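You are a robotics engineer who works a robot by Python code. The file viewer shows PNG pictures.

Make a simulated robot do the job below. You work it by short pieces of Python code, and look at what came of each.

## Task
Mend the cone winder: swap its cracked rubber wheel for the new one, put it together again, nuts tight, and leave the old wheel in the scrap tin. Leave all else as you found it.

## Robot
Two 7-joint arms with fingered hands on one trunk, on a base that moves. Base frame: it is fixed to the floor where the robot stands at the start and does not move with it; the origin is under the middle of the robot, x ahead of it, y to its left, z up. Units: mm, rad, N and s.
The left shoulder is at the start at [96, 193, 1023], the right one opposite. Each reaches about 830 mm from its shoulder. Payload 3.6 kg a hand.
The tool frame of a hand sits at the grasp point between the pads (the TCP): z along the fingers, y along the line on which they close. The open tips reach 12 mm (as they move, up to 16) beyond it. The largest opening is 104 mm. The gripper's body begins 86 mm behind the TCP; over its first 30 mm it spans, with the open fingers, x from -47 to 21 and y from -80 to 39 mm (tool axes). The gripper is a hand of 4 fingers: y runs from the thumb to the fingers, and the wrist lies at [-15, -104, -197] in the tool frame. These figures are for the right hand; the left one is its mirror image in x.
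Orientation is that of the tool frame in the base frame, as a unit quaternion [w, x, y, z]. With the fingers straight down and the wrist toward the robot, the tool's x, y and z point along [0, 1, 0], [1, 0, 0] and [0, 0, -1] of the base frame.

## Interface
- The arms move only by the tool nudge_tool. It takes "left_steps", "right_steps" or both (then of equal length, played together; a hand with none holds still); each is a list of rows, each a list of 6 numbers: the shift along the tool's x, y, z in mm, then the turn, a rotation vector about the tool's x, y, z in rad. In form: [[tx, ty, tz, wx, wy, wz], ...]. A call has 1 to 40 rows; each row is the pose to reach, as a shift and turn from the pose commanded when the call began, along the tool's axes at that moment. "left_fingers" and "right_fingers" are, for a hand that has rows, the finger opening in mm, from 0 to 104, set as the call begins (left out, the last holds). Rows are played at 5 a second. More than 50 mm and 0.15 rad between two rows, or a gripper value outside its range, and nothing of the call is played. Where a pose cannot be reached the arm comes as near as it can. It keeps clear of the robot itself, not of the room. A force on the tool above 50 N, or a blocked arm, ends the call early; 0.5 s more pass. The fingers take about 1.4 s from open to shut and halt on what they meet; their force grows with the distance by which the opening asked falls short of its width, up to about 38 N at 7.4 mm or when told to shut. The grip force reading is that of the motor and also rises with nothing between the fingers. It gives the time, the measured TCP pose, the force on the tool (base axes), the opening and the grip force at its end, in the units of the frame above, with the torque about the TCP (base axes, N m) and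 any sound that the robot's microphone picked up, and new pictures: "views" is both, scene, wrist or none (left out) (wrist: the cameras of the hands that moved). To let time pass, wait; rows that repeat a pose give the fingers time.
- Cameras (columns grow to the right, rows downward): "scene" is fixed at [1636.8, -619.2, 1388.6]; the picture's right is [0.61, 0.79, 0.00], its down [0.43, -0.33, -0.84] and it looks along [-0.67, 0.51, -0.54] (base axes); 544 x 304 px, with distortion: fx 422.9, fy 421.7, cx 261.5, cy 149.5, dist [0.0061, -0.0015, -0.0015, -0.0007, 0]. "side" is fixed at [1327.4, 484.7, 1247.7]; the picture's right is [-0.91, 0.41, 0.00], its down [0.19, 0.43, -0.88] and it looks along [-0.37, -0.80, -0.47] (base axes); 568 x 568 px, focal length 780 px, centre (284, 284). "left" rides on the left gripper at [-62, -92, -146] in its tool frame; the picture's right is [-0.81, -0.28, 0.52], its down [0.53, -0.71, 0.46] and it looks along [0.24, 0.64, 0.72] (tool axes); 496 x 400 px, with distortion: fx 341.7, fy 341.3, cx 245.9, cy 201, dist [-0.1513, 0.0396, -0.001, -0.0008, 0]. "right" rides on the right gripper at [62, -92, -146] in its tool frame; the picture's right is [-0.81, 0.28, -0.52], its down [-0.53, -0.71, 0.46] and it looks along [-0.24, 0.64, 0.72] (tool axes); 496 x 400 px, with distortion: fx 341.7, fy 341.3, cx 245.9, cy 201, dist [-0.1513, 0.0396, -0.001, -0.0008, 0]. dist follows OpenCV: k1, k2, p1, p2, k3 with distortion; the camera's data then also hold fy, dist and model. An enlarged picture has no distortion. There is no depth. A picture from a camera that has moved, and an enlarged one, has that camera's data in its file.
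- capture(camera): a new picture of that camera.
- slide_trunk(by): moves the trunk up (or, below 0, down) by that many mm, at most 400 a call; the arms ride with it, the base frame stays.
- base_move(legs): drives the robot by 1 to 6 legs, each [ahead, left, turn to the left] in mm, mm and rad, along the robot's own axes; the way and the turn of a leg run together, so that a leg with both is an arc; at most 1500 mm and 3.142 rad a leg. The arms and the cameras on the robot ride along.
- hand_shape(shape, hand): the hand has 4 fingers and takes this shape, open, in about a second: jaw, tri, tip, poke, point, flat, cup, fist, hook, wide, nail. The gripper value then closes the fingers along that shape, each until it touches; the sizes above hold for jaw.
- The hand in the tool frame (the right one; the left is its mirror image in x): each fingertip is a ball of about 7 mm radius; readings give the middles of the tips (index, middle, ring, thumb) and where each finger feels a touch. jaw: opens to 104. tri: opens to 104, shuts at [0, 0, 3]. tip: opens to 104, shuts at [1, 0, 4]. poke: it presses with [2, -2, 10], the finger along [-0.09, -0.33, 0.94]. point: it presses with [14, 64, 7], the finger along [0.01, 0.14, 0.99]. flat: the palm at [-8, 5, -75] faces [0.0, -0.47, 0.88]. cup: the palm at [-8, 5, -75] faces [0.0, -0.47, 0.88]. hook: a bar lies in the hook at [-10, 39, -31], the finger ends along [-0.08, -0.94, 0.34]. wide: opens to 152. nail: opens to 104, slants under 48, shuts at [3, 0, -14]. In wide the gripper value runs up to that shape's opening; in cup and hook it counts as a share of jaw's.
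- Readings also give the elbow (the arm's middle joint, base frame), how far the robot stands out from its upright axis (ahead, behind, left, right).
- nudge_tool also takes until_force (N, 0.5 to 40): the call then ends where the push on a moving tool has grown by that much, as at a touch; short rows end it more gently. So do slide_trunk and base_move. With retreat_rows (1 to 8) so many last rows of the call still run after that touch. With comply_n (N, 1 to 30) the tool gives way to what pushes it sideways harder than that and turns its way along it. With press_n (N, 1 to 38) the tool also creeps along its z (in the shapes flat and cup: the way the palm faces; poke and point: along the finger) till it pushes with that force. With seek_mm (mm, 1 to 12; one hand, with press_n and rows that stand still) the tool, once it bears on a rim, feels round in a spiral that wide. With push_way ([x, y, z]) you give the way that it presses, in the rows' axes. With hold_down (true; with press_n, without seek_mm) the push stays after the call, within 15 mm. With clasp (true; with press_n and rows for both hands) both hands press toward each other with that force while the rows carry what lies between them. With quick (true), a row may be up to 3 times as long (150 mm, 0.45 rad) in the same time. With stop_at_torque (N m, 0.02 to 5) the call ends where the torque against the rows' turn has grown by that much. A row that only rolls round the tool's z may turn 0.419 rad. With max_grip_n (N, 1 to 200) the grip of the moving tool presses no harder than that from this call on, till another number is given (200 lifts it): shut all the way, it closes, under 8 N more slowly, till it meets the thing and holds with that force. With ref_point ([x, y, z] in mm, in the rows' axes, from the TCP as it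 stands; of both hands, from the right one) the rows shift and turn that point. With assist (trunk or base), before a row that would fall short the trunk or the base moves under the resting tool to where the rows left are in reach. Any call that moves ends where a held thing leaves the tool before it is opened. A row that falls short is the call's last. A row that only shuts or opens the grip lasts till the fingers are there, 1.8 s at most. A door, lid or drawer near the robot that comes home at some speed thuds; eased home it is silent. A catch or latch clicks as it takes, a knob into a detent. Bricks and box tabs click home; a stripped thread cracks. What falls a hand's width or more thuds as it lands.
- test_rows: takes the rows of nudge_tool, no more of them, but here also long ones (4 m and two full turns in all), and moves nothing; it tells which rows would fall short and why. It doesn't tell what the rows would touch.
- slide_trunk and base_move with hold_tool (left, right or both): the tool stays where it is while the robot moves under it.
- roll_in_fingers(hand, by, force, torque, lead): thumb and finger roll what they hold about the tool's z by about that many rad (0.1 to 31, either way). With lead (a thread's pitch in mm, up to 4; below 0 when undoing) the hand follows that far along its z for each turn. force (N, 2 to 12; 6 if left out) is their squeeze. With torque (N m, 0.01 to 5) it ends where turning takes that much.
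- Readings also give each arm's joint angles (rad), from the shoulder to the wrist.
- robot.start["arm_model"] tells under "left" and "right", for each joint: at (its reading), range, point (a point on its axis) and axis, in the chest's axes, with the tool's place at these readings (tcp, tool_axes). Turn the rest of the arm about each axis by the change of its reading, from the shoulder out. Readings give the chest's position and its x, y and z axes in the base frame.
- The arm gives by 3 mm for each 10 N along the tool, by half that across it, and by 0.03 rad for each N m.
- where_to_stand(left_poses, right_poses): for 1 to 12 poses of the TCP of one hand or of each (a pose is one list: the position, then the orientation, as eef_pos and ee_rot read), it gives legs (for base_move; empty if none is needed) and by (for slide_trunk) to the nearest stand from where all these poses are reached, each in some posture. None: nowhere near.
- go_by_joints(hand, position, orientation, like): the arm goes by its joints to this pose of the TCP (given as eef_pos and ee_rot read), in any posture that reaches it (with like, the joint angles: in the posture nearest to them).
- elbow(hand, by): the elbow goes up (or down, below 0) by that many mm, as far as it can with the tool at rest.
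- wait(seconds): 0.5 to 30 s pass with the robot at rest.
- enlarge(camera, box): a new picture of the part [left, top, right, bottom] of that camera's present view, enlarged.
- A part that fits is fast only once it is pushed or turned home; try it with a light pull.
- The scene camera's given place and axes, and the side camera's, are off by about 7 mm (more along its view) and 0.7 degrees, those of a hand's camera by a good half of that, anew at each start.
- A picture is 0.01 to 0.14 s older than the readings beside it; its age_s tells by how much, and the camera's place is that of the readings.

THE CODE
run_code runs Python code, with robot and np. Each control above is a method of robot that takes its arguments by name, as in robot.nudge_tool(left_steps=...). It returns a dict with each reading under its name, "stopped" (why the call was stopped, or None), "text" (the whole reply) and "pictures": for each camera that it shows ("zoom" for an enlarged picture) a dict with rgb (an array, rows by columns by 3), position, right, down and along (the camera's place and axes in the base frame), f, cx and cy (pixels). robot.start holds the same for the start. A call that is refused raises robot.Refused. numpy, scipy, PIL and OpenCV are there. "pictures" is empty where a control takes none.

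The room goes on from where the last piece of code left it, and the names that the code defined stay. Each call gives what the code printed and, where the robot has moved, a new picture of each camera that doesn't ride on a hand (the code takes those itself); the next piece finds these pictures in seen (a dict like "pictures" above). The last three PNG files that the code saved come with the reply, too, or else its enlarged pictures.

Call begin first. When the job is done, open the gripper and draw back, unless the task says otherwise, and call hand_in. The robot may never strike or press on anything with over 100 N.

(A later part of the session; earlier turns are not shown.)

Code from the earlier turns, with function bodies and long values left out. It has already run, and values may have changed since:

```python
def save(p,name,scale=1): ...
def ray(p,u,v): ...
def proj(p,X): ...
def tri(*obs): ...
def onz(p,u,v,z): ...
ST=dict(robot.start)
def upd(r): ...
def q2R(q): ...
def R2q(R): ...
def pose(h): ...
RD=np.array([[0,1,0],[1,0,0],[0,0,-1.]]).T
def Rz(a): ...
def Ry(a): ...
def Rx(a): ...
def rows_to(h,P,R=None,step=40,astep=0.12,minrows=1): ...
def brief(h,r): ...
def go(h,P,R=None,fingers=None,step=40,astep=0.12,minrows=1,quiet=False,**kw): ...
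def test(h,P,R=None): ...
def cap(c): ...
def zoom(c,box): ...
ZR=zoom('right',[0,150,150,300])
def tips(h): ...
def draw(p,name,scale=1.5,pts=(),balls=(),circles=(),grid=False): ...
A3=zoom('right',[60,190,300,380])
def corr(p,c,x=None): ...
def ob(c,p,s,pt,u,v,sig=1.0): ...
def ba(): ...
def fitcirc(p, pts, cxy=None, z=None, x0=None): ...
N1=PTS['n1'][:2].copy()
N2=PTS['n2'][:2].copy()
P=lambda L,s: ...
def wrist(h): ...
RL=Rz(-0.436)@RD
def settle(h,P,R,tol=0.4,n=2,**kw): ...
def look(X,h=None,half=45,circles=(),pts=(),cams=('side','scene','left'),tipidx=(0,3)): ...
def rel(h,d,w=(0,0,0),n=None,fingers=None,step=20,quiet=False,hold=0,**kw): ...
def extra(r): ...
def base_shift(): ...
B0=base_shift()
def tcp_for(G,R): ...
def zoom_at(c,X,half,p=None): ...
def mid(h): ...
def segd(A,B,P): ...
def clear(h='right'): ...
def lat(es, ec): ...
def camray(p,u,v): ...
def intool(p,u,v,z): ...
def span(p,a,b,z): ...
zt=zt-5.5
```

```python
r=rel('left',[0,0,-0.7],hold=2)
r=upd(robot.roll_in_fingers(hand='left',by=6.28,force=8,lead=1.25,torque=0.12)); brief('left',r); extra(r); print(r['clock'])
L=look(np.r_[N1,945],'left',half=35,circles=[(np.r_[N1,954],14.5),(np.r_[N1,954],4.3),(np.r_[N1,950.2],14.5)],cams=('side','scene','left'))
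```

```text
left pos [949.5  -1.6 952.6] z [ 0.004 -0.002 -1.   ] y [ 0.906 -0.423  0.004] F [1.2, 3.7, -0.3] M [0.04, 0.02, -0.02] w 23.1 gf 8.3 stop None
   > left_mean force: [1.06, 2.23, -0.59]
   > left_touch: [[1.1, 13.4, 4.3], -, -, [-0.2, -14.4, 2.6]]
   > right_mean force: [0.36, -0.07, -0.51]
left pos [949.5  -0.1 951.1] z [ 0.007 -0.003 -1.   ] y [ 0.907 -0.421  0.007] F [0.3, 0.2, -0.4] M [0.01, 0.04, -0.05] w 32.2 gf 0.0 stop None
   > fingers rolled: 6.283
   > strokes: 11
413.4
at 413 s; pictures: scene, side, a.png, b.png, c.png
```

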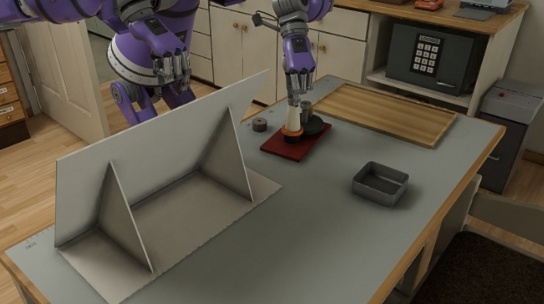

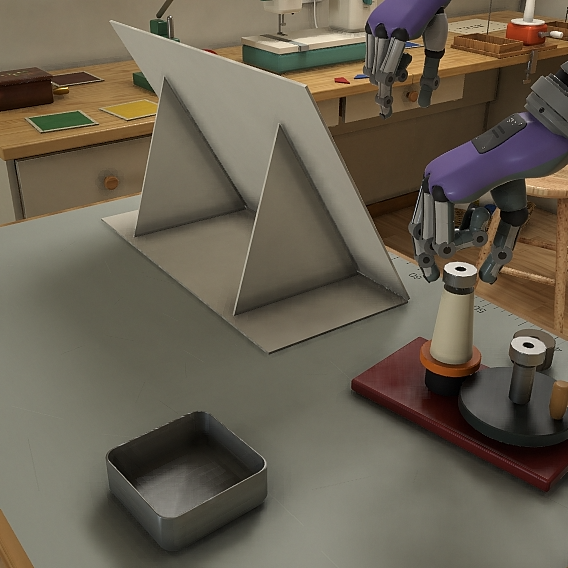

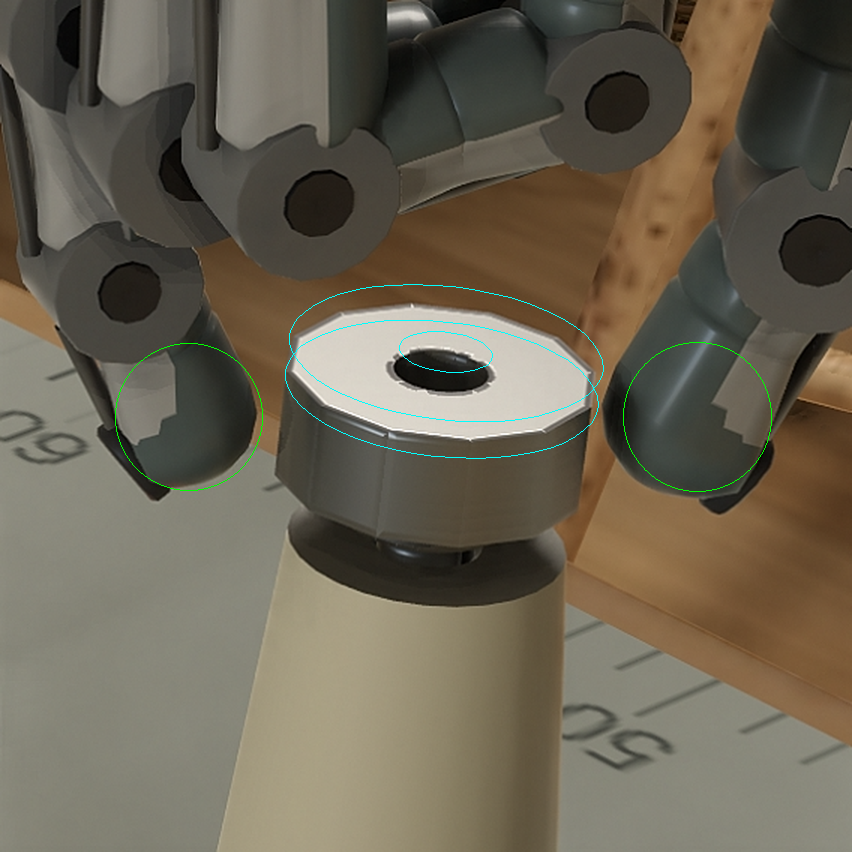

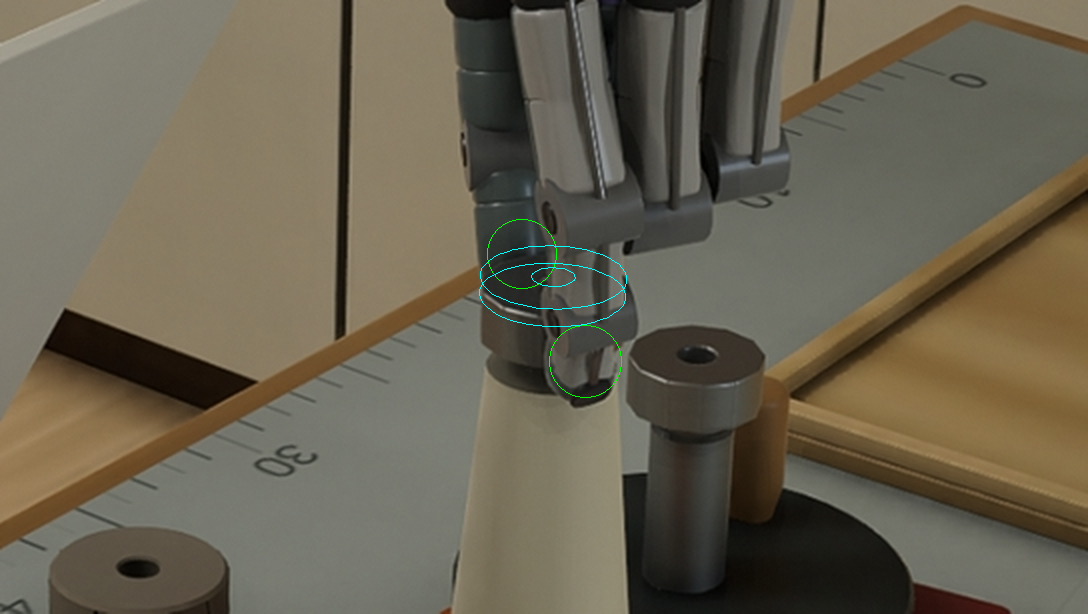

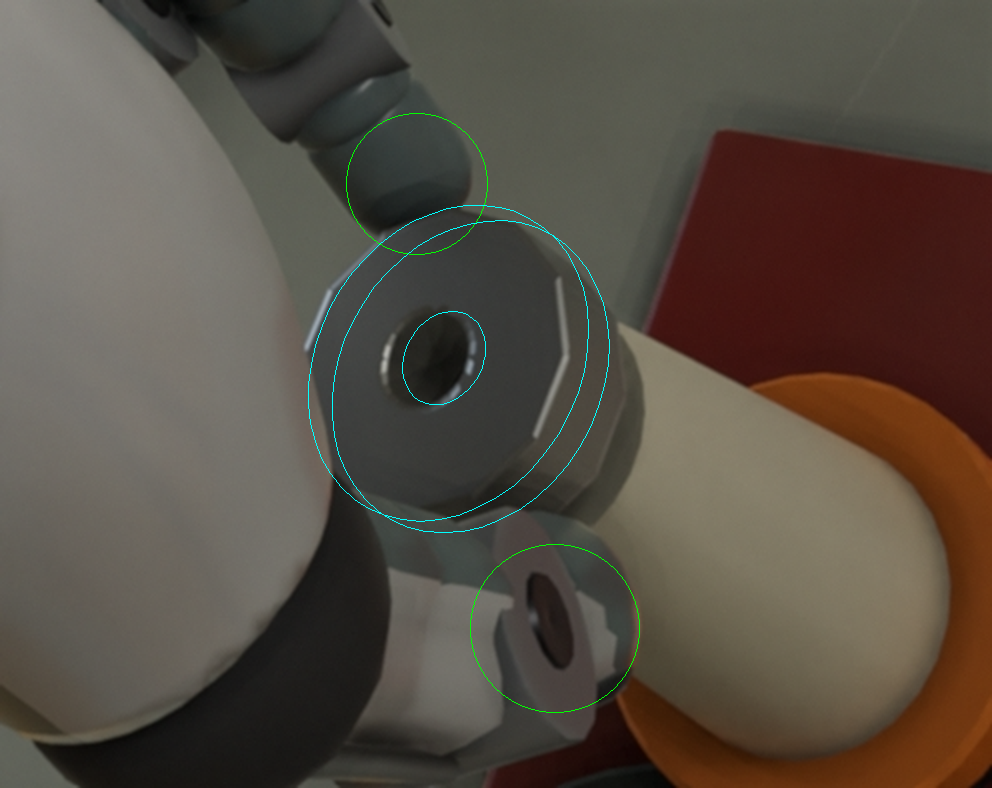

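```python
r=rel('left',[-0.6,0.5,-0.8],hold=1)
r=upd(robot.roll_in_fingers(hand='left',by=13,force=8,lead=1.25,torque=0.12)); brief('left',r); extra(r); print(r['clock'])
L=look(np.r_[N1,945],'left',half=35,circles=[(np.r_[N1,950.2],4.3),(np.r_[N1,950.2],14.5)],cams=('side','scene','left'))
```

```text
left pos [949.5  -1.4 949.8] z [ 0.007 -0.003 -1.   ] y [ 0.907 -0.421  0.007] F [-0.1, 0.2, 1.0] M [-0.01, -0.02, -0.01] w 32.6 gf 0.2 stop None
left pos [947.1  -0.  947.4] z [-0.002 -0.001 -1.   ] y [ 0.903 -0.43  -0.001] F [-0.4, 0.0, -1.5] M [-0.03, -0.01, -0.02] w 46.3 gf 0.1 stop the twist at the wrist rose to the torque asked for
   > fingers rolled: 12.863
   > strokes: 22
   > stopped: the twist at the wrist rose to the torque asked for
470.2
at 470 s; pictures: scene, side, a.png, b.png, c.png
```

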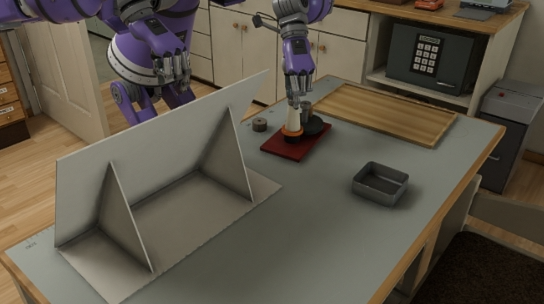

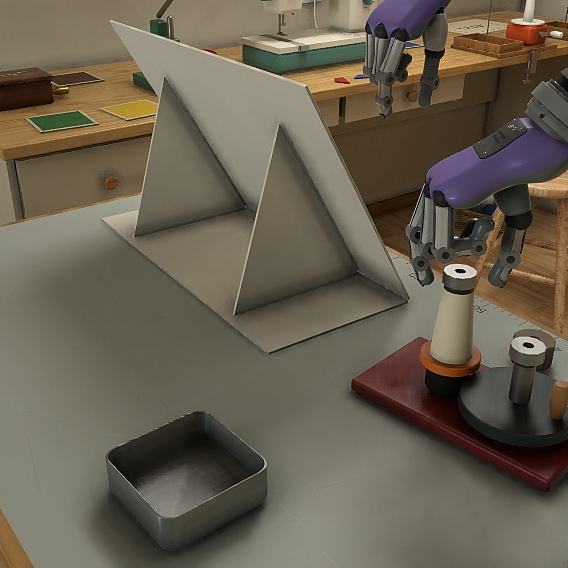

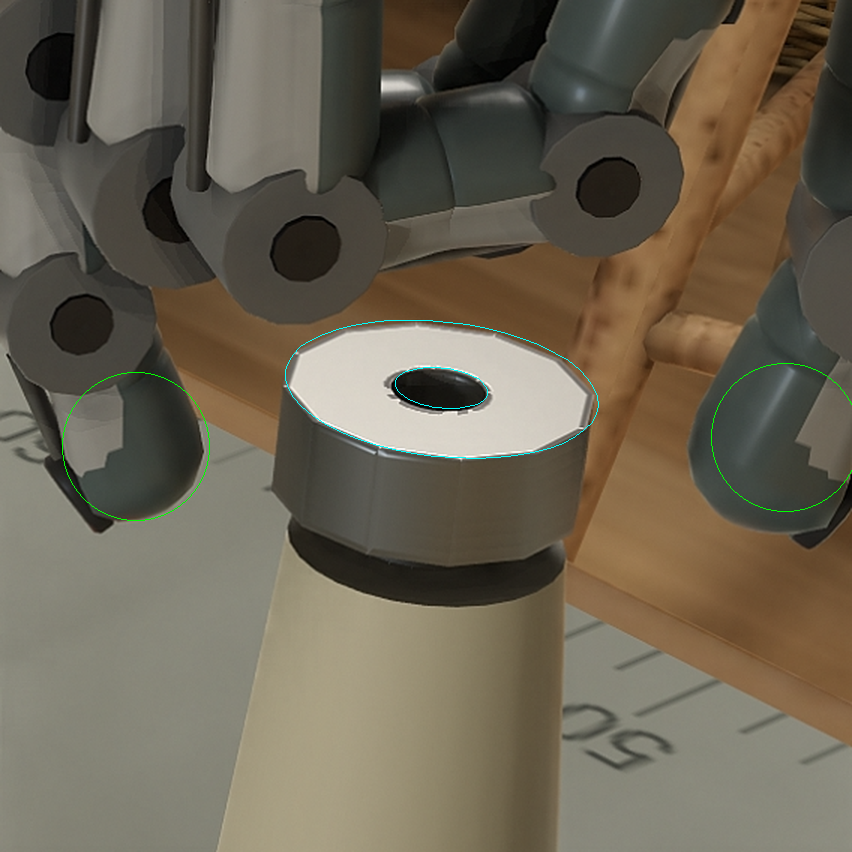

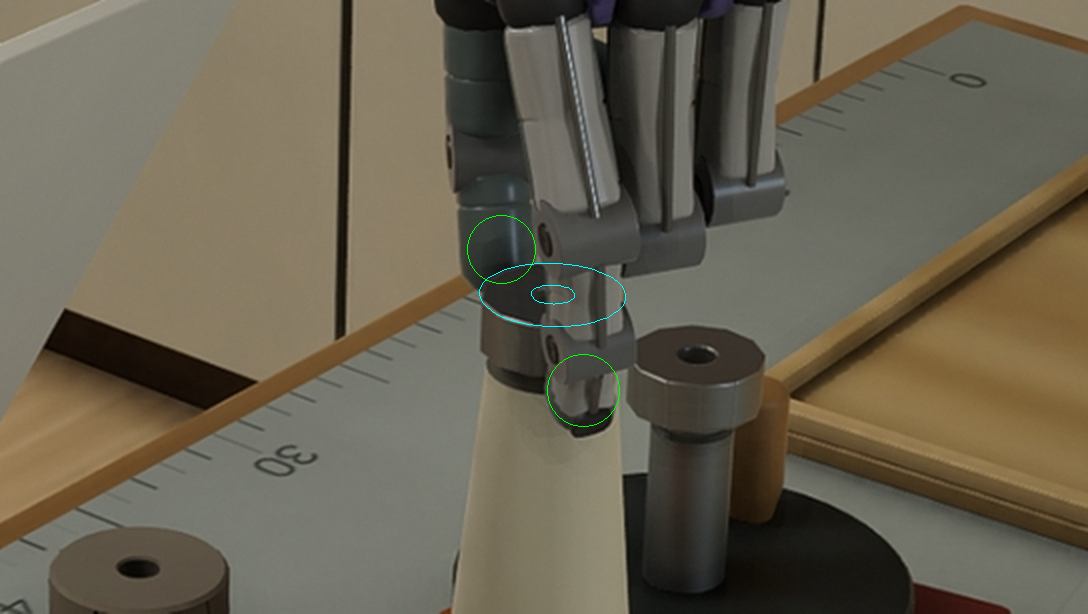

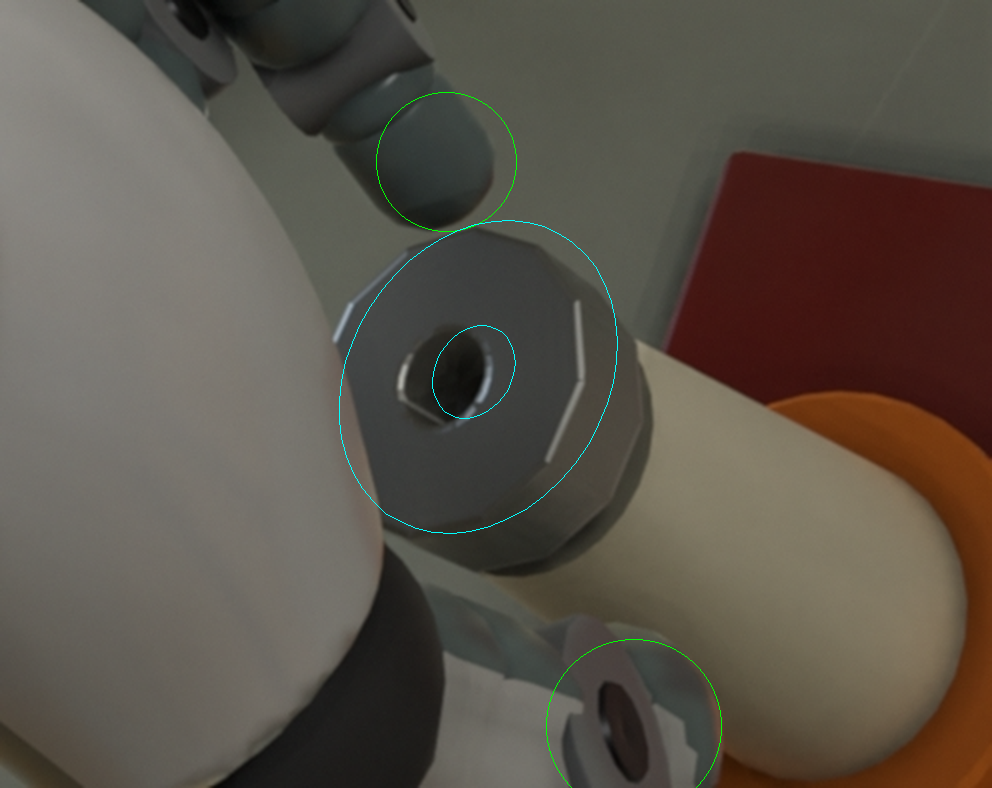

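```python
RLt=Rz(-0.262)@RD
r=rel('left',[0.8,0.9,1.0],w=[0,0,0.18],n=3)
r=rel('left',[0,0,0],fingers=0,max_grip_n=28,hold=3)
def turn(h,a,lim,step=0.05,tag=''):
    tot=0
    while abs(tot)<abs(a):
        r=rel(h,[0,0,0],w=[0,0,np.sign(a)*step],n=2,hold=2,quiet=True); tot+=np.sign(a)*step
        t=[l for l in r['text'].split('\n') if '_touch' in l or 'sound' in l or 'hear' in l]
        print('%.2f'%tot,'M',r[h+'_moment'],'F',r.get(h+'_mean force'),t,r['stopped'])
        if abs(r[h+'_moment'][2])>=lim or r['stopped']: break
    return r
r=turn('left',-0.6,0.3)
L=look(np.r_[N1,945],'left',half=35,circles=[(np.r_[N1,950.2],4.3),(np.r_[N1,950.2],14.5)],cams=('side','scene','left')); print(base_shift())
```

```text
left pos [948.1  -0.4 947.8] z [ 0.004 -0.002 -1.   ] y [ 0.965 -0.261  0.004] F [1.0, -0.4, -0.6] M [0.02, -0.05, -0.02] w 46.3 gf 0.0 stop None
left pos [948.1  -0.4 947.6] z [ 0.004 -0.002 -1.   ] y [ 0.965 -0.261  0.004] F [-0.5, -0.7, 0.0] M [0.03, -0.04, 0.0] w 21.5 gf 28.1 stop None
   > left_mean force: [0.15, -0.18, -0.01]
   > left_touch: [[-0.1, 15.8, 4.3], -, -, [0.2, -12.4, 3.6]]
   > right_mean force: [0.22, -0.18, -0.17]
-0.05 M [0.0, -0.01, 0.09] F [0.33, 0.13, -0.03] ['left_touch: [[0.4, 15.5, 4.3], -, -, [-0.8, -11.5, 3.1]]'] None
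-0.10 M [0.0, -0.02, 0.15] F [1.77, 1.61, 0.31] ['left_touch: [[0.5, 15.7, 3.7], -, -, [-1.3, -11.8, 3.2]]'] None
-0.15 M [0.01, -0.02, 0.17] F [2.11, 2.42, -0.15] ['left_touch: [[-0.7, 16.1, 4.6], -, -, [-0.2, -11.8, 3.7]]'] None
-0.20 M [-0.01, -0.07, 0.18] F [1.84, 2.29, 0.39] ['left_touch: [[-0.5, 15.0, 3.6], -, -, [-0.9, -11.7, 2.8]]'] None
-0.25 M [0.0, -0.05, 0.23] F [1.06, 2.04, -0.08] ['left_touch: [[-0.2, 16.1, 4.1], -, -, [-0.9, -11.6, 2.8]]'] None
-0.30 M [0.0, -0.04, 0.25] F [1.8, 2.46, 0.61] ['left_touch: [[0.6, 16.7, 4.2], -, -, [-0.3, -11.9, 3.0]]'] None
-0.35 M [-0.02, -0.02, 0.28] F [0.93, 2.95, 1.29] ['left_touch: [[0.1, 15.8, 4.3], -, -, [0.0, -11.9, 3.8]]'] None
-0.40 M [-0.01, -0.09, 0.32] F [1.3, 2.51, 0.38] ['left_touch: [[-0.7, 15.5, 3.8], -, -, [-0.4, -11.4, 3.0]]'] None
(np.float64(54.6), np.float64(259.8))
at 481 s; pictures: scene, side, a.png, b.png, c.png
```

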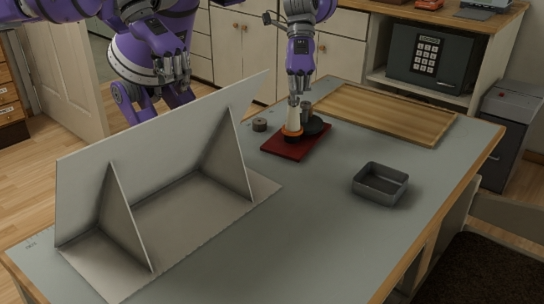

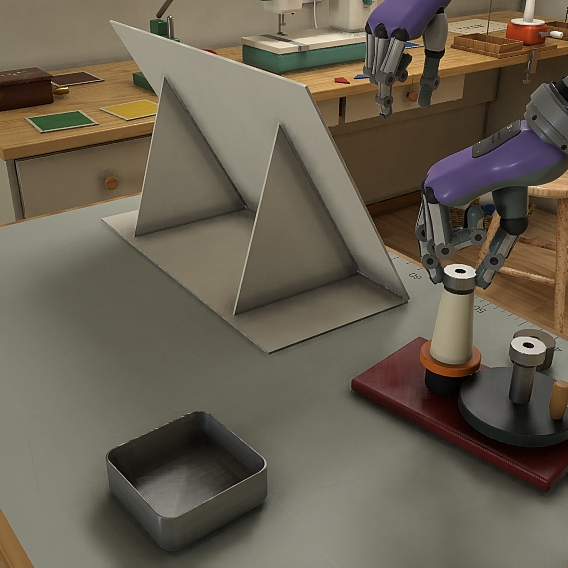

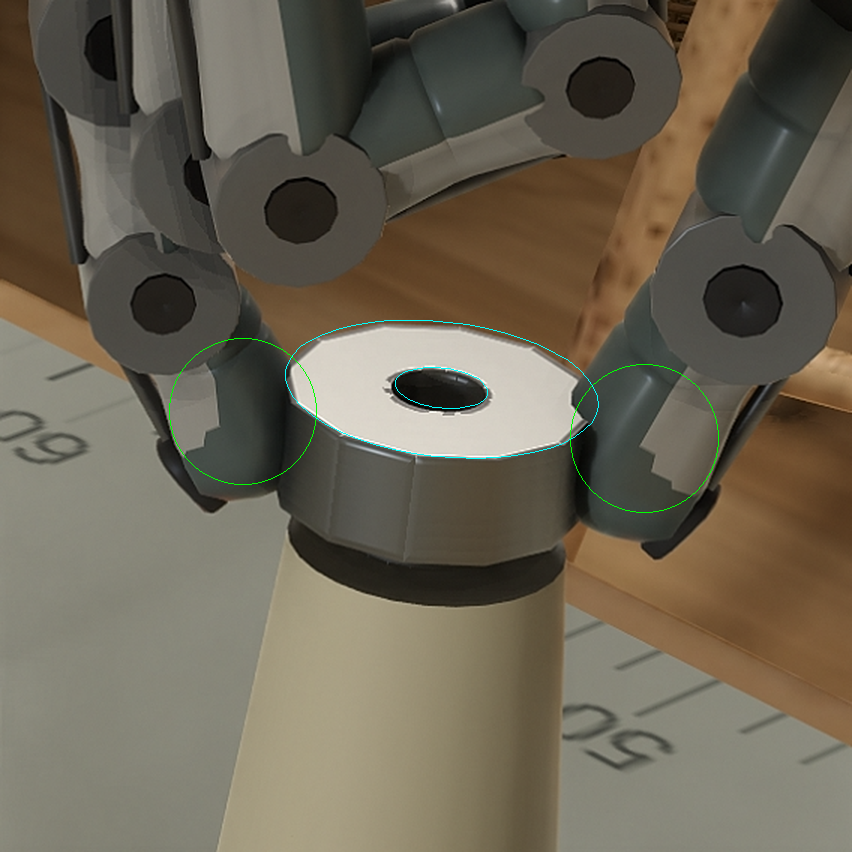

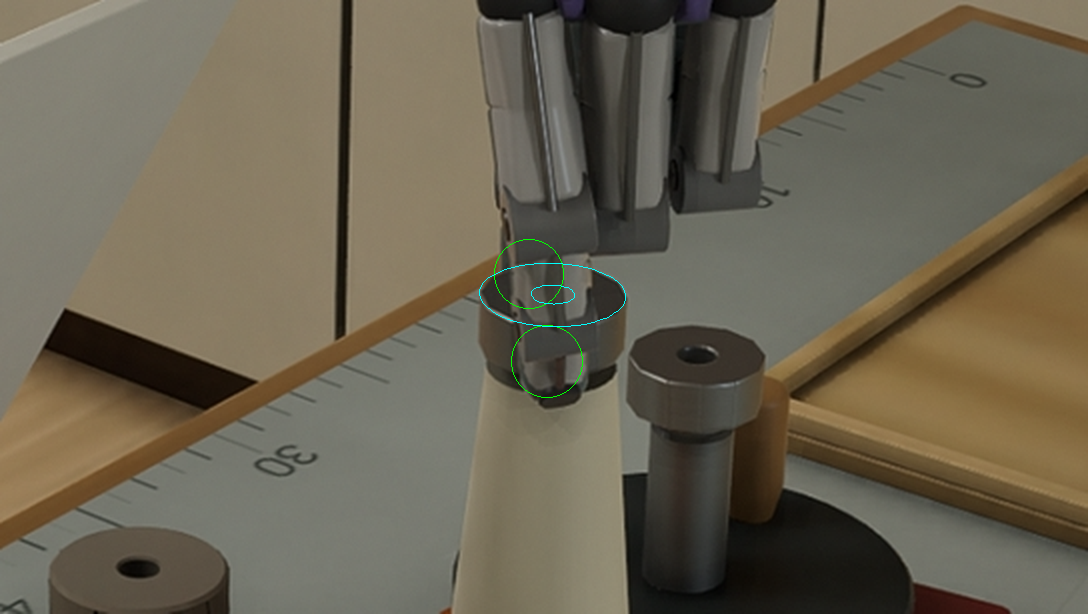

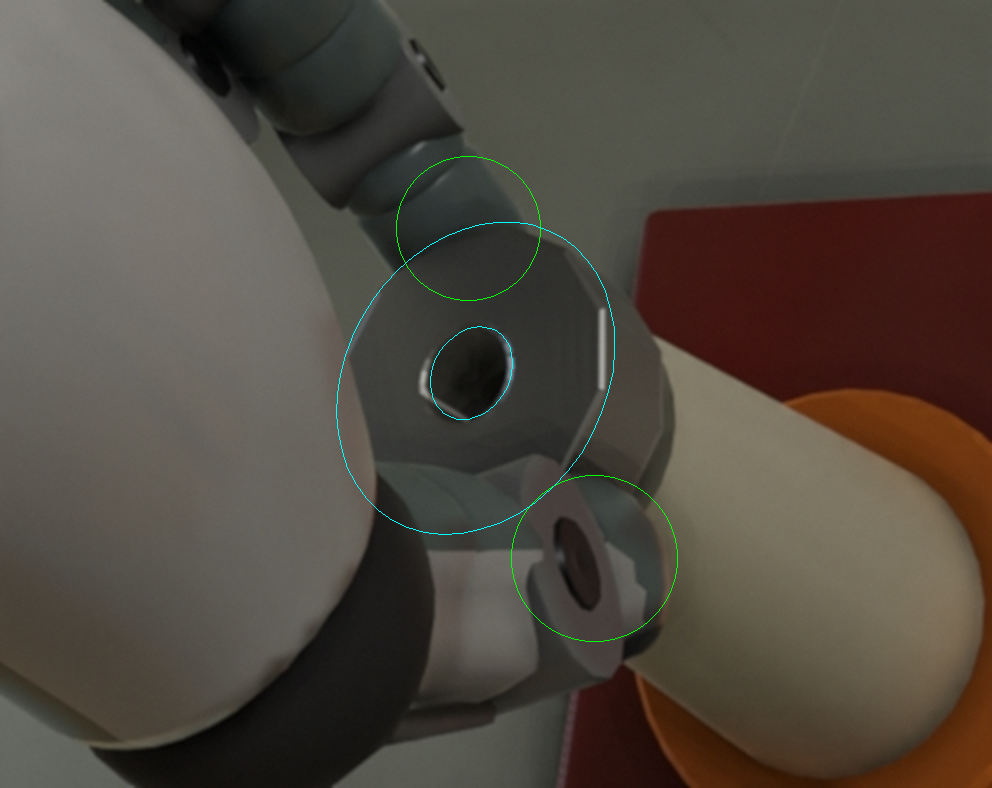

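```python
for i in range(10):
    r=rel('left',[0,0,0],w=[0,0,-0.05],n=2,hold=2,quiet=True)
    b=base_shift()
    print(i,'M',r['left_moment'],'F',r.get('left_mean force'),r.get('left_touch'),r['stopped'],b,[l for l in r['text'].split('\n') if 'sound' in l or 'hear' in l or 'micro' in l])
    if r['left_moment'][2]>=0.48 or r['stopped'] or np.hypot(b[0]-B0[0],b[1]-B0[1])>8: break
L=look(np.r_[N1,945],'left',half=45,circles=[(np.r_[N1,950.2],14.5)],cams=('side','scene','left'))
```

```text
0 M [-0.01, -0.02, 0.14] F [-3.67, -1.69, 0.31] [[-0.7, 13.2, 3.1], None, None, [4.6, -12.5, 2.3]] None (np.float64(54.6), np.float64(258.8)) []
1 M [-0.04, -0.02, 0.03] F [-3.69, -3.31, 0.36] [[0.0, 13.3, 3.6], None, None, [2.6, -13.6, 1.8]] None (np.float64(54.6), np.float64(258.8)) []
2 M [-0.01, 0.03, 0.02] F [-3.06, -3.18, 0.21] [[-0.5, 12.8, 2.8], None, None, [2.1, -13.5, 2.1]] None (np.float64(54.6), np.float64(260.4)) []
3 M [-0.02, 0.03, 0.07] F [-2.89, -2.43, -0.44] [[-0.4, 12.4, 3.4], None, None, [0.7, -13.1, 2.3]] None (np.float64(54.6), np.float64(259.6)) []
4 M [-0.02, 0.01, 0.07] F [-2.99, -2.15, -0.36] [[0.2, 13.7, 3.0], None, None, [-1.1, -13.6, 2.7]] None (np.float64(54.6), np.float64(259.8)) []
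5 M [-0.02, -0.02, 0.09] F [-2.91, -2.24, 0.13] [[-0.5, 12.6, 3.2], None, None, [-1.2, -13.2, 3.4]] None (np.float64(54.6), np.float64(259.3)) []
6 M [0.01, 0.03, -0.01] F [-7.44, -3.98, 0.73] [[1.9, 5.5, 2.2], None, None, [1.4, -3.8, 1.1]] None (np.float64(53.4), np.float64(258.7)) []
7 M [-0.01, -0.02, 0.0] F [-5.64, -10.24, 0.34] None stopped in row 4 (left hand): the held thing left the tool; the commanded pose is now the measured one (np.float64(20.4), np.float64(287.8)) []
at 490 s; pictures: scene, side, a.png, b.png, c.png
```

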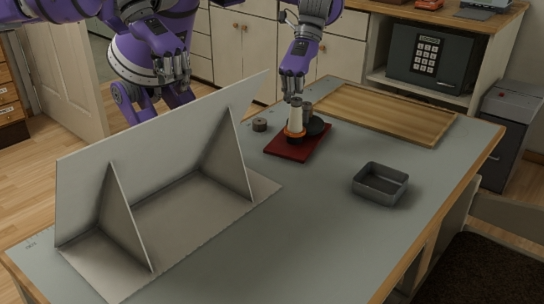

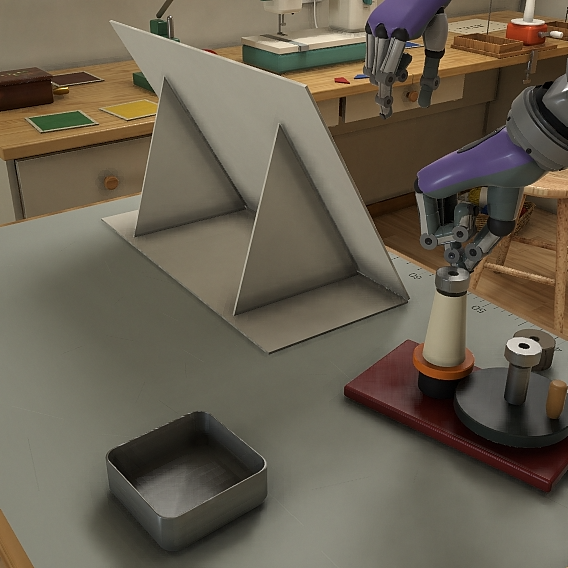

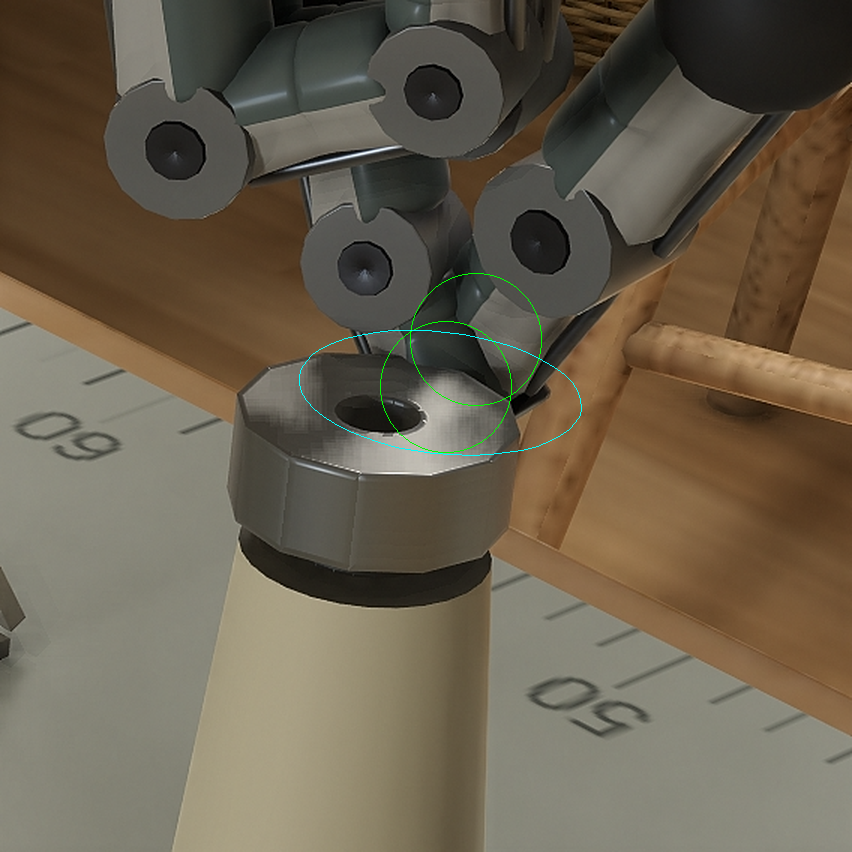

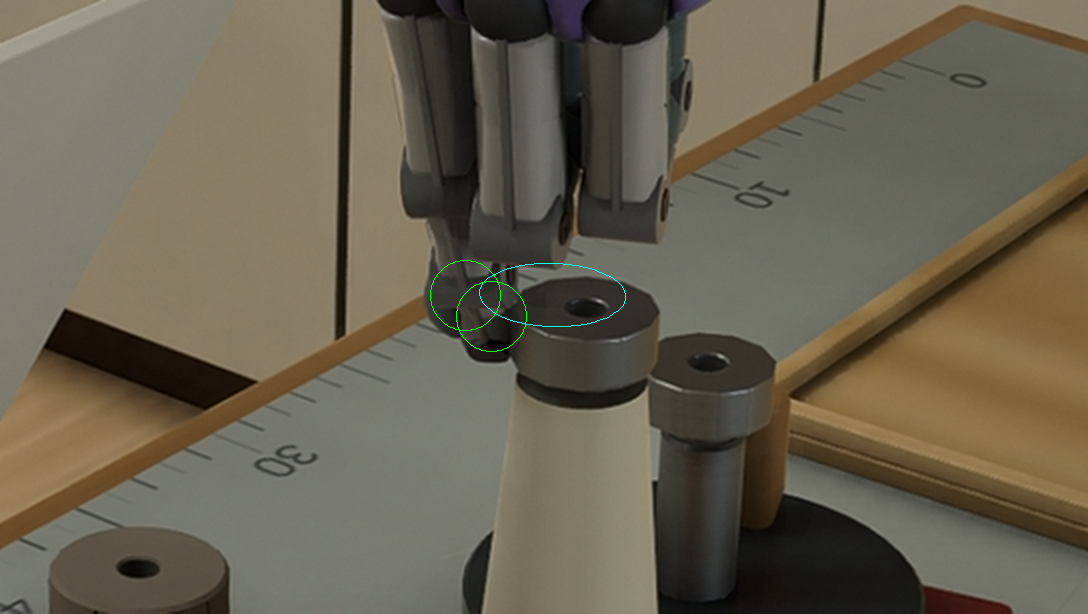

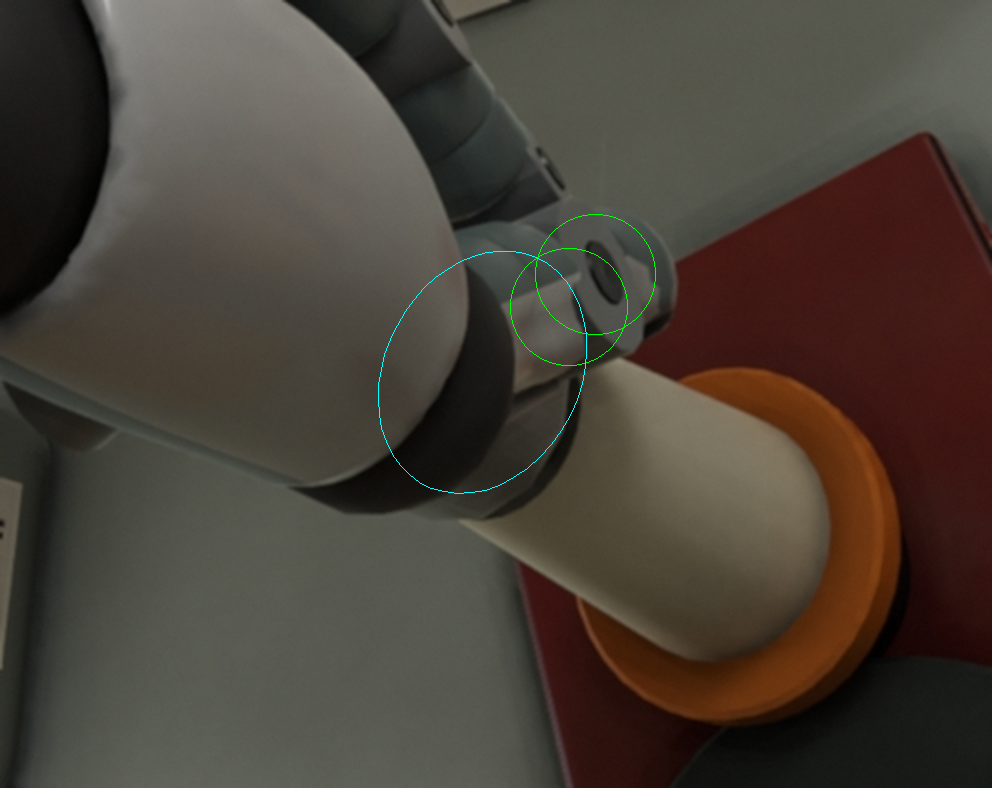

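```python
print(r['text'])
r=rel('left',[-3.5,-6.3,0],n=3,hold=1)
r=rel('left',[0,0,35],step=8,until_force=4)
r=go('left',[955,3,990],RL,fingers=46,astep=0.08)
L=look(np.r_[N1+[8,2],925],'left',half=60,cams=('side','scene','left'))
```

```text
clock: 490.2
left_eef_pos: [943.5, -7.1, 947.7]
left_ee_rot: [0.001, 0.969, 0.246, -0.005]
left_wrist_force: [-2.1, -1.6, -0.4]
left_mean force: [-5.64, -10.24, 0.34]
left_moment: [-0.01, -0.02, 0.0]
left_width: 0.0
left_gripper_force: 27.7
left_shape: tip
left_fingertips: [[-2.3, 0.8, 2.7], [8.5, -3.0, -58.3], [24.8, -5.3, -64.7], [-8.1, 0.6, -0.7]]
left_joint angles: [1.936, 0.316, -1.307, 1.463, 1.511, -1.127, -0.183]
left_elbow: [710.4, 298.4, 1095.2]
right_eef_pos: [849.7, -258.8, 1022.5]
right_ee_rot: [-0.002, 0.591, 0.807, -0.003]
right_wrist_force: [0.5, -0.1, -0.2]
right_mean force: [-0.07, -0.17, 0.2]
right_moment: [0.03, 0.0, -0.01]
right_width: 49.4
right_gripper_force: 0.0
right_shape: tip
right_fingertips: [[-0.2, 32.3, 4.0], [-8.9, -3.9, -46.9], [-24.8, -7.4, -55.2], [-0.2, -32.5, 3.2]]
right_joint angles: [1.792, 1.67, -0.944, 2.375, -1.698, 1.253, -2.48]
right_elbow: [568.0, -514.9, 1155.4]
left joints allow a turn about the tool's z of: [1.047, -2.618]
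trunk travel left (down, up): [-371.0, 165.0]
robot x, y, heading: [391.7, -36.7, 0.204]
stands out: [597.0, 267.0, 334.0, 574.0]
chest position: [451.1, -24.4, 1147.6]
chest axes: [[0.8451, 0.1758, -0.5049], [-0.2036, 0.9791, 0.0001], [0.4943, 0.1027, 0.8632]]
stopped in row 4 (left hand): the held thing left the tool; the commanded pose is now the measured one
left pos [940.  -11.5 948.2] z [-0.008 -0.002 -1.   ] y [ 0.48  -0.877 -0.002] F [-0.1, 0.5, 0.5] M [-0.01, 0.0, -0.01] w 0.0 gf 27.8 stop None
left pos [941.2 -12.1 983. ] z [-0.008 -0.002 -1.   ] y [ 0.48  -0.877 -0.002] F [-1.1, -0.6, 0.5] M [-0.02, 0.03, 0.02] w 0.0 gf 28.2 stop None
left pos [954.7   4.  988.3] z [-0.004  0.002 -1.   ] y [ 0.909 -0.417 -0.004] F [0.2, 0.6, 0.1] M [-0.03, -0.01, -0.01] w 45.1 gf 0.1 stop None
at 495 s; pictures: scene, side, a.png, b.png, c.png
```

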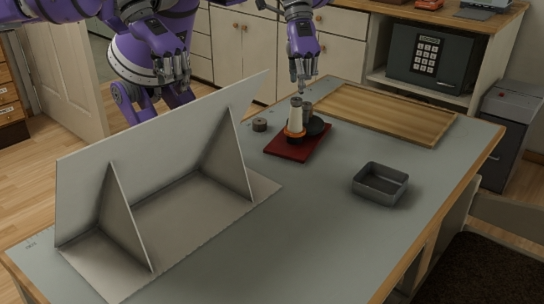

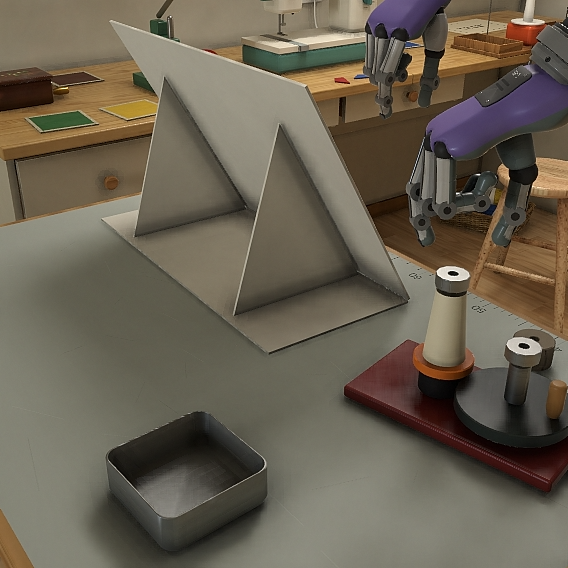

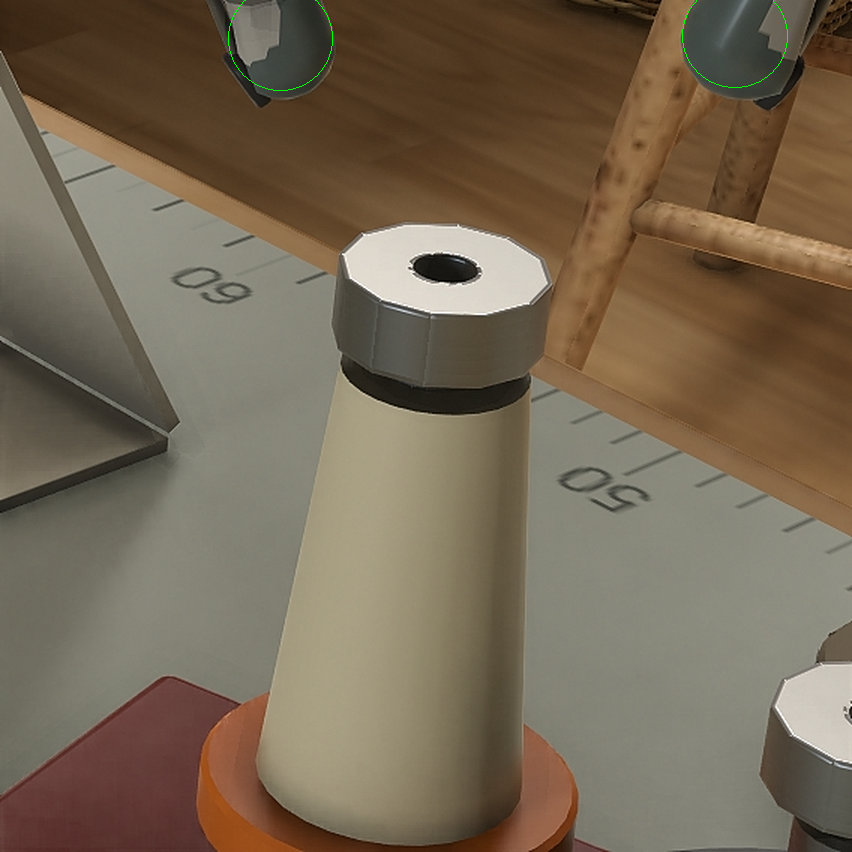

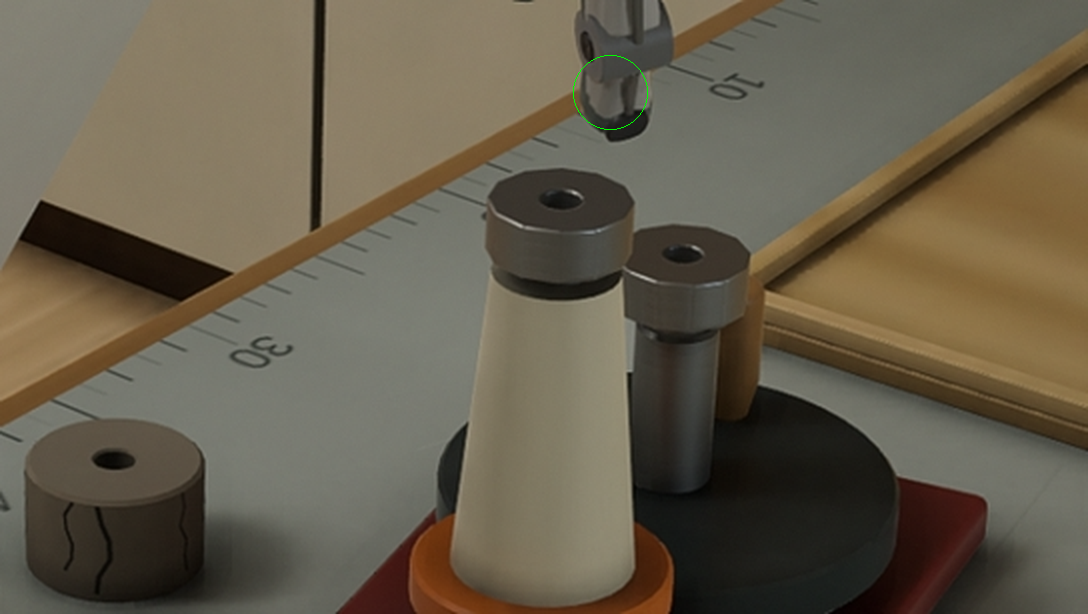

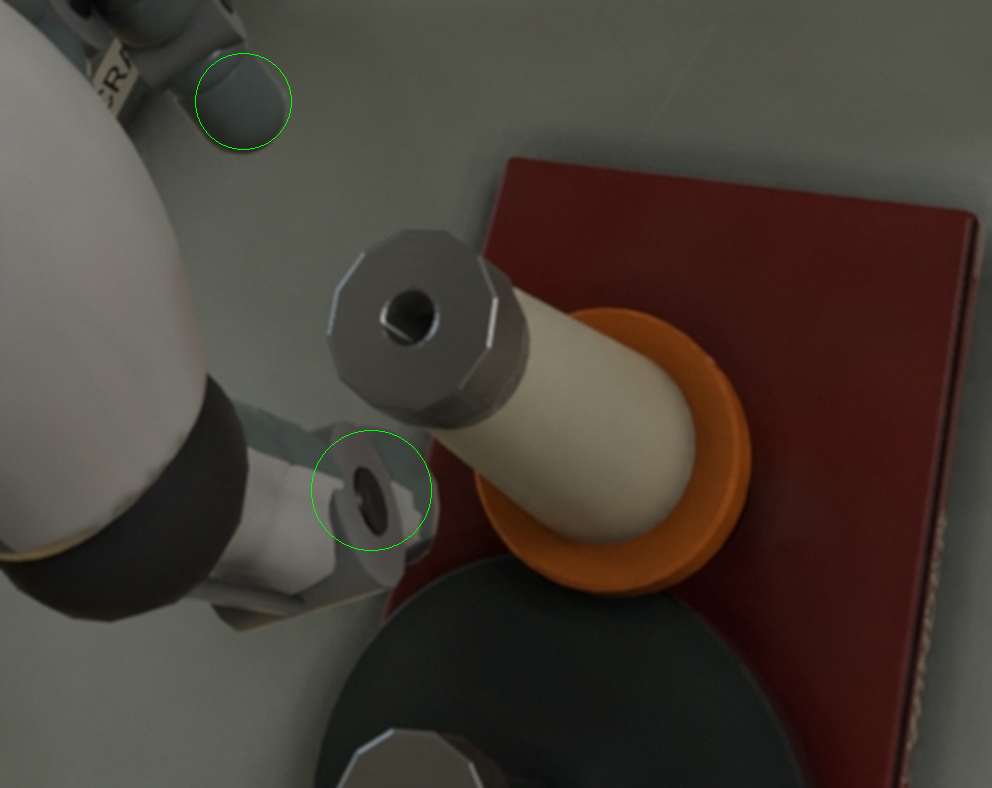

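```python
N1o,N2o=N1.copy(),N2.copy()
X1=tri((L['side'],445/1.5,268/1.5),(L['scene'],561/2,199/2)); print(X1)
print(onz(L['side'],445/1.5,268/1.5,950.2),onz(L['scene'],561/2,199/2,950.2),onz(L['scene'],683/2,253/2,906.7))
zs2=corr(zoom('side',[480,310,568,398]),'side'); draw(zs2,'a.png',1.5)
def ang(p,c,m,z,s=2):
    d=onz(p,m[0]/s,m[1]/s,z)-onz(p,c[0]/s,c[1]/s,z); return round(np.degrees(np.arctan2(d[1],d[0])),1)
zr=corr(ZR,'right')
print('orig mark n1',ang(zr,(607,227),(617,209),950),'n2',ang(zr,(207,184),(219,166),907), ang(corr(A3,'right'),(203,310),(220,291),907))
print('now',ang(L['left'],(408,317),(382,321),950))
print('corners now',[ang(L['left'],(408,317),m,950)%30 for m in [(496,297),(489,347),(330,334),(335,288),(362,252)]])
zl=corr(zoom_at('left',X1[0],34),'left'); draw(zl,'b.png',2)
save({'rgb':np.asarray(ZR['rgb'])[60:170,250:360]},'c.png',7)
```

```text
(array([958.2,   1.3, 950.1]), [0.1, 0.1])
[958.5   1.7 950.2] [958.2   1.3 950.2] [926.8  65.6 906.7]
orig mark n1 20.4 n2 24.3 11.3
now 44.1
corners now [np.float64(18.099999999999994), np.float64(18.19999999999999), np.float64(17.4), np.float64(16.9), np.float64(18.3)]
at 495 s; pictures: a.png, b.png, c.png
```

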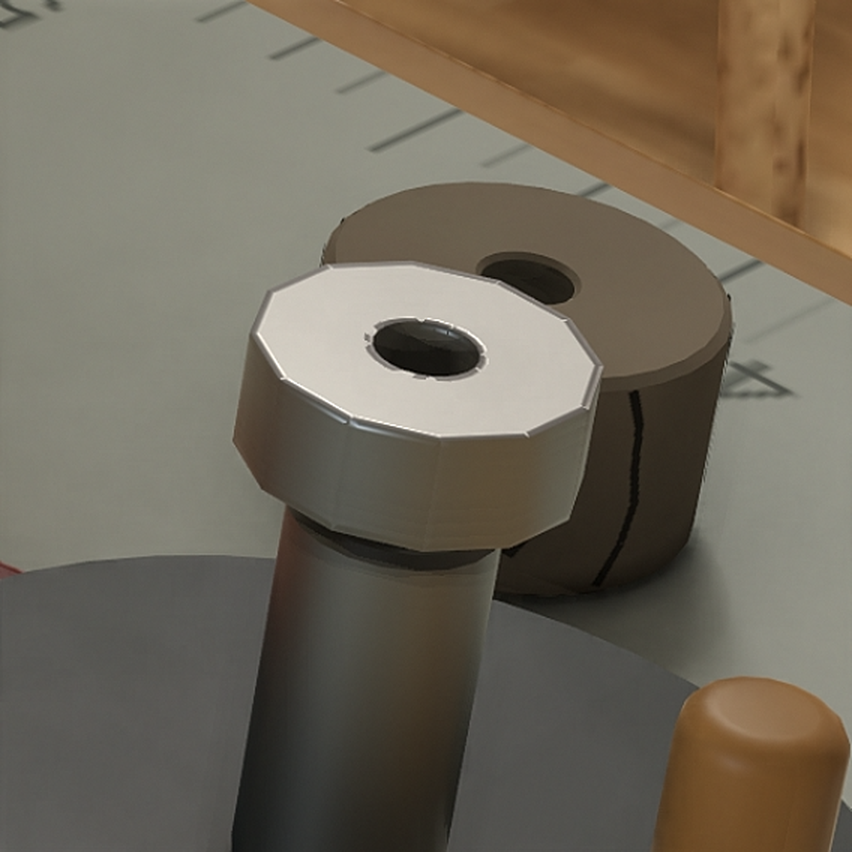

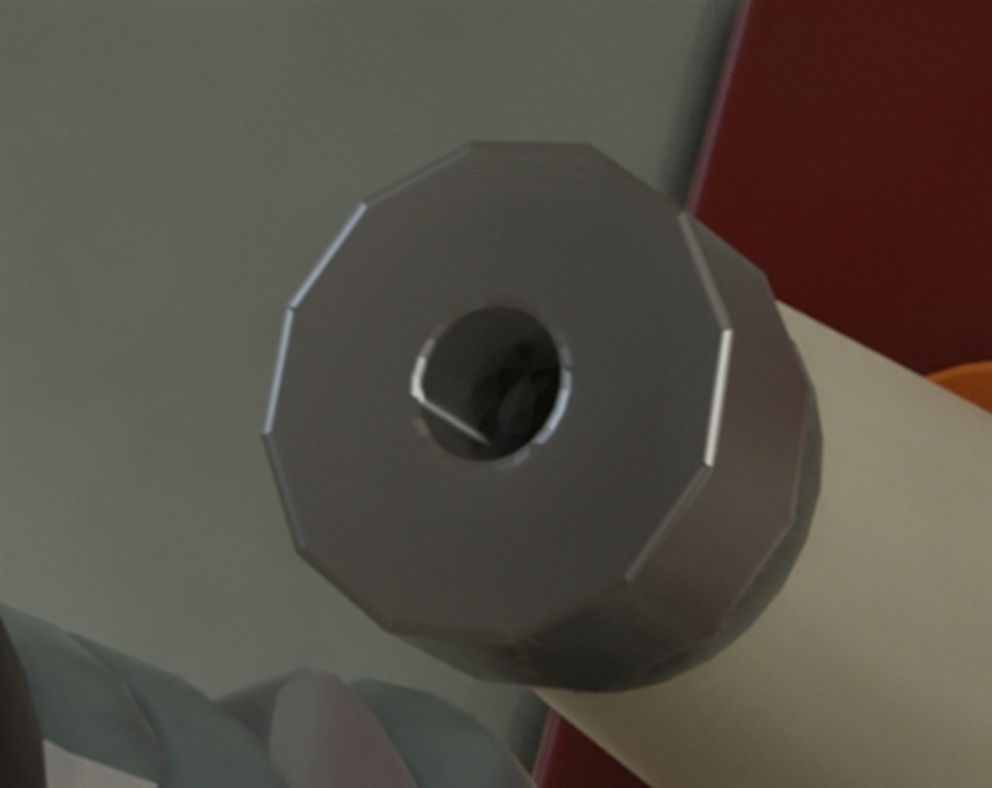

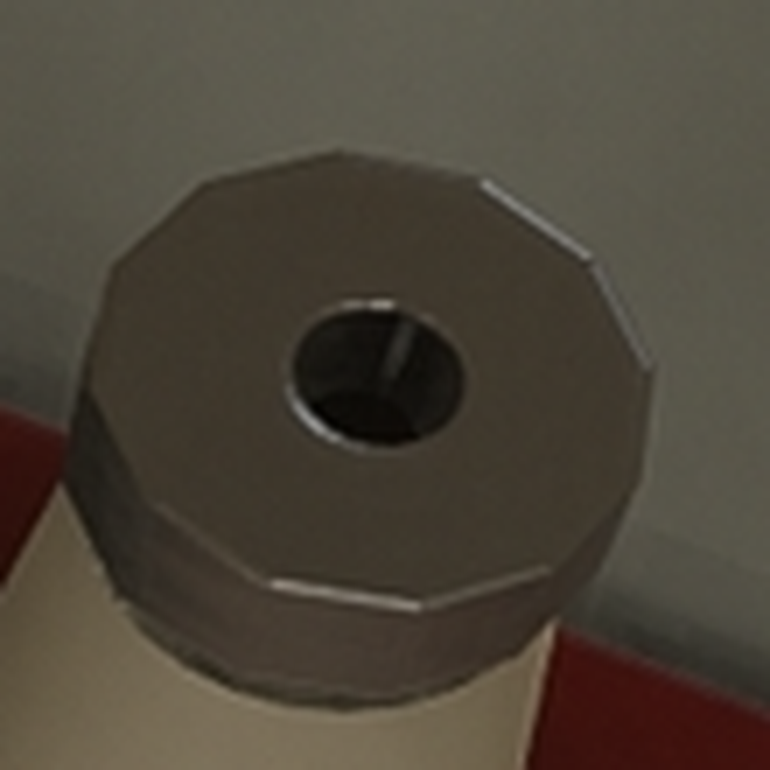

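```python
N1=np.array([958.2,1.3]); N2=np.array([926.8,65.6])
B0=base_shift(); print(B0)
r=upd(robot.hand_shape(shape='tri',hand='left')); print(r['left_fingertips'])
R3=Rz(np.radians(2.8))@RD
r=go('left',np.r_[N1,980],R3,fingers=42,astep=0.08)
r=rel('left',[0,0,0],hold=3); print(ST['left_fingertips'])
r=rel('left',np.r_[N1,966]-pose('left')[0],step=5,until_force=3)
L=look(np.r_[N1,955],'left',half=45,circles=[(np.r_[N1,950.2],14.5)],tipidx=(0,1,3))
```

```text
(np.float64(20.4), np.float64(287.7))
[[-7.8, 55.2, 3.4], [8.7, 56.4, 4.0], [26.3, -7.3, -55.3], [-0.3, -58.7, 1.9]]
left pos [958.    0.7 981.9] z [ 0.003  0.    -1.   ] y [0.999 0.044 0.003] F [0.3, 0.5, 1.1] M [0.0, 0.0, 0.0] w 41.8 gf 0.1 stop None
left pos [958.    0.6 981.9] z [ 0.003  0.    -1.   ] y [0.999 0.042 0.003] F [-0.5, 0.7, -0.4] M [0.01, 0.01, 0.0] w 41.8 gf 0.0 stop None
   > left_mean force: [0.15, -0.38, -0.05]
   > right_mean force: [-0.29, -0.14, 0.11]
[[-8.4, 28.2, 5.0], [8.6, 27.7, 3.9], [26.3, -7.3, -55.3], [-0.1, -29.1, 3.0]]
left pos [959.2   2.9 964.6] z [ 0.003  0.    -1.   ] y [0.999 0.042 0.003] F [-0.2, 0.0, 0.0] M [0.0, 0.0, 0.0] w 41.8 gf 0.1 stop None
at 500 s; pictures: scene, side, a.png, b.png, c.png
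```

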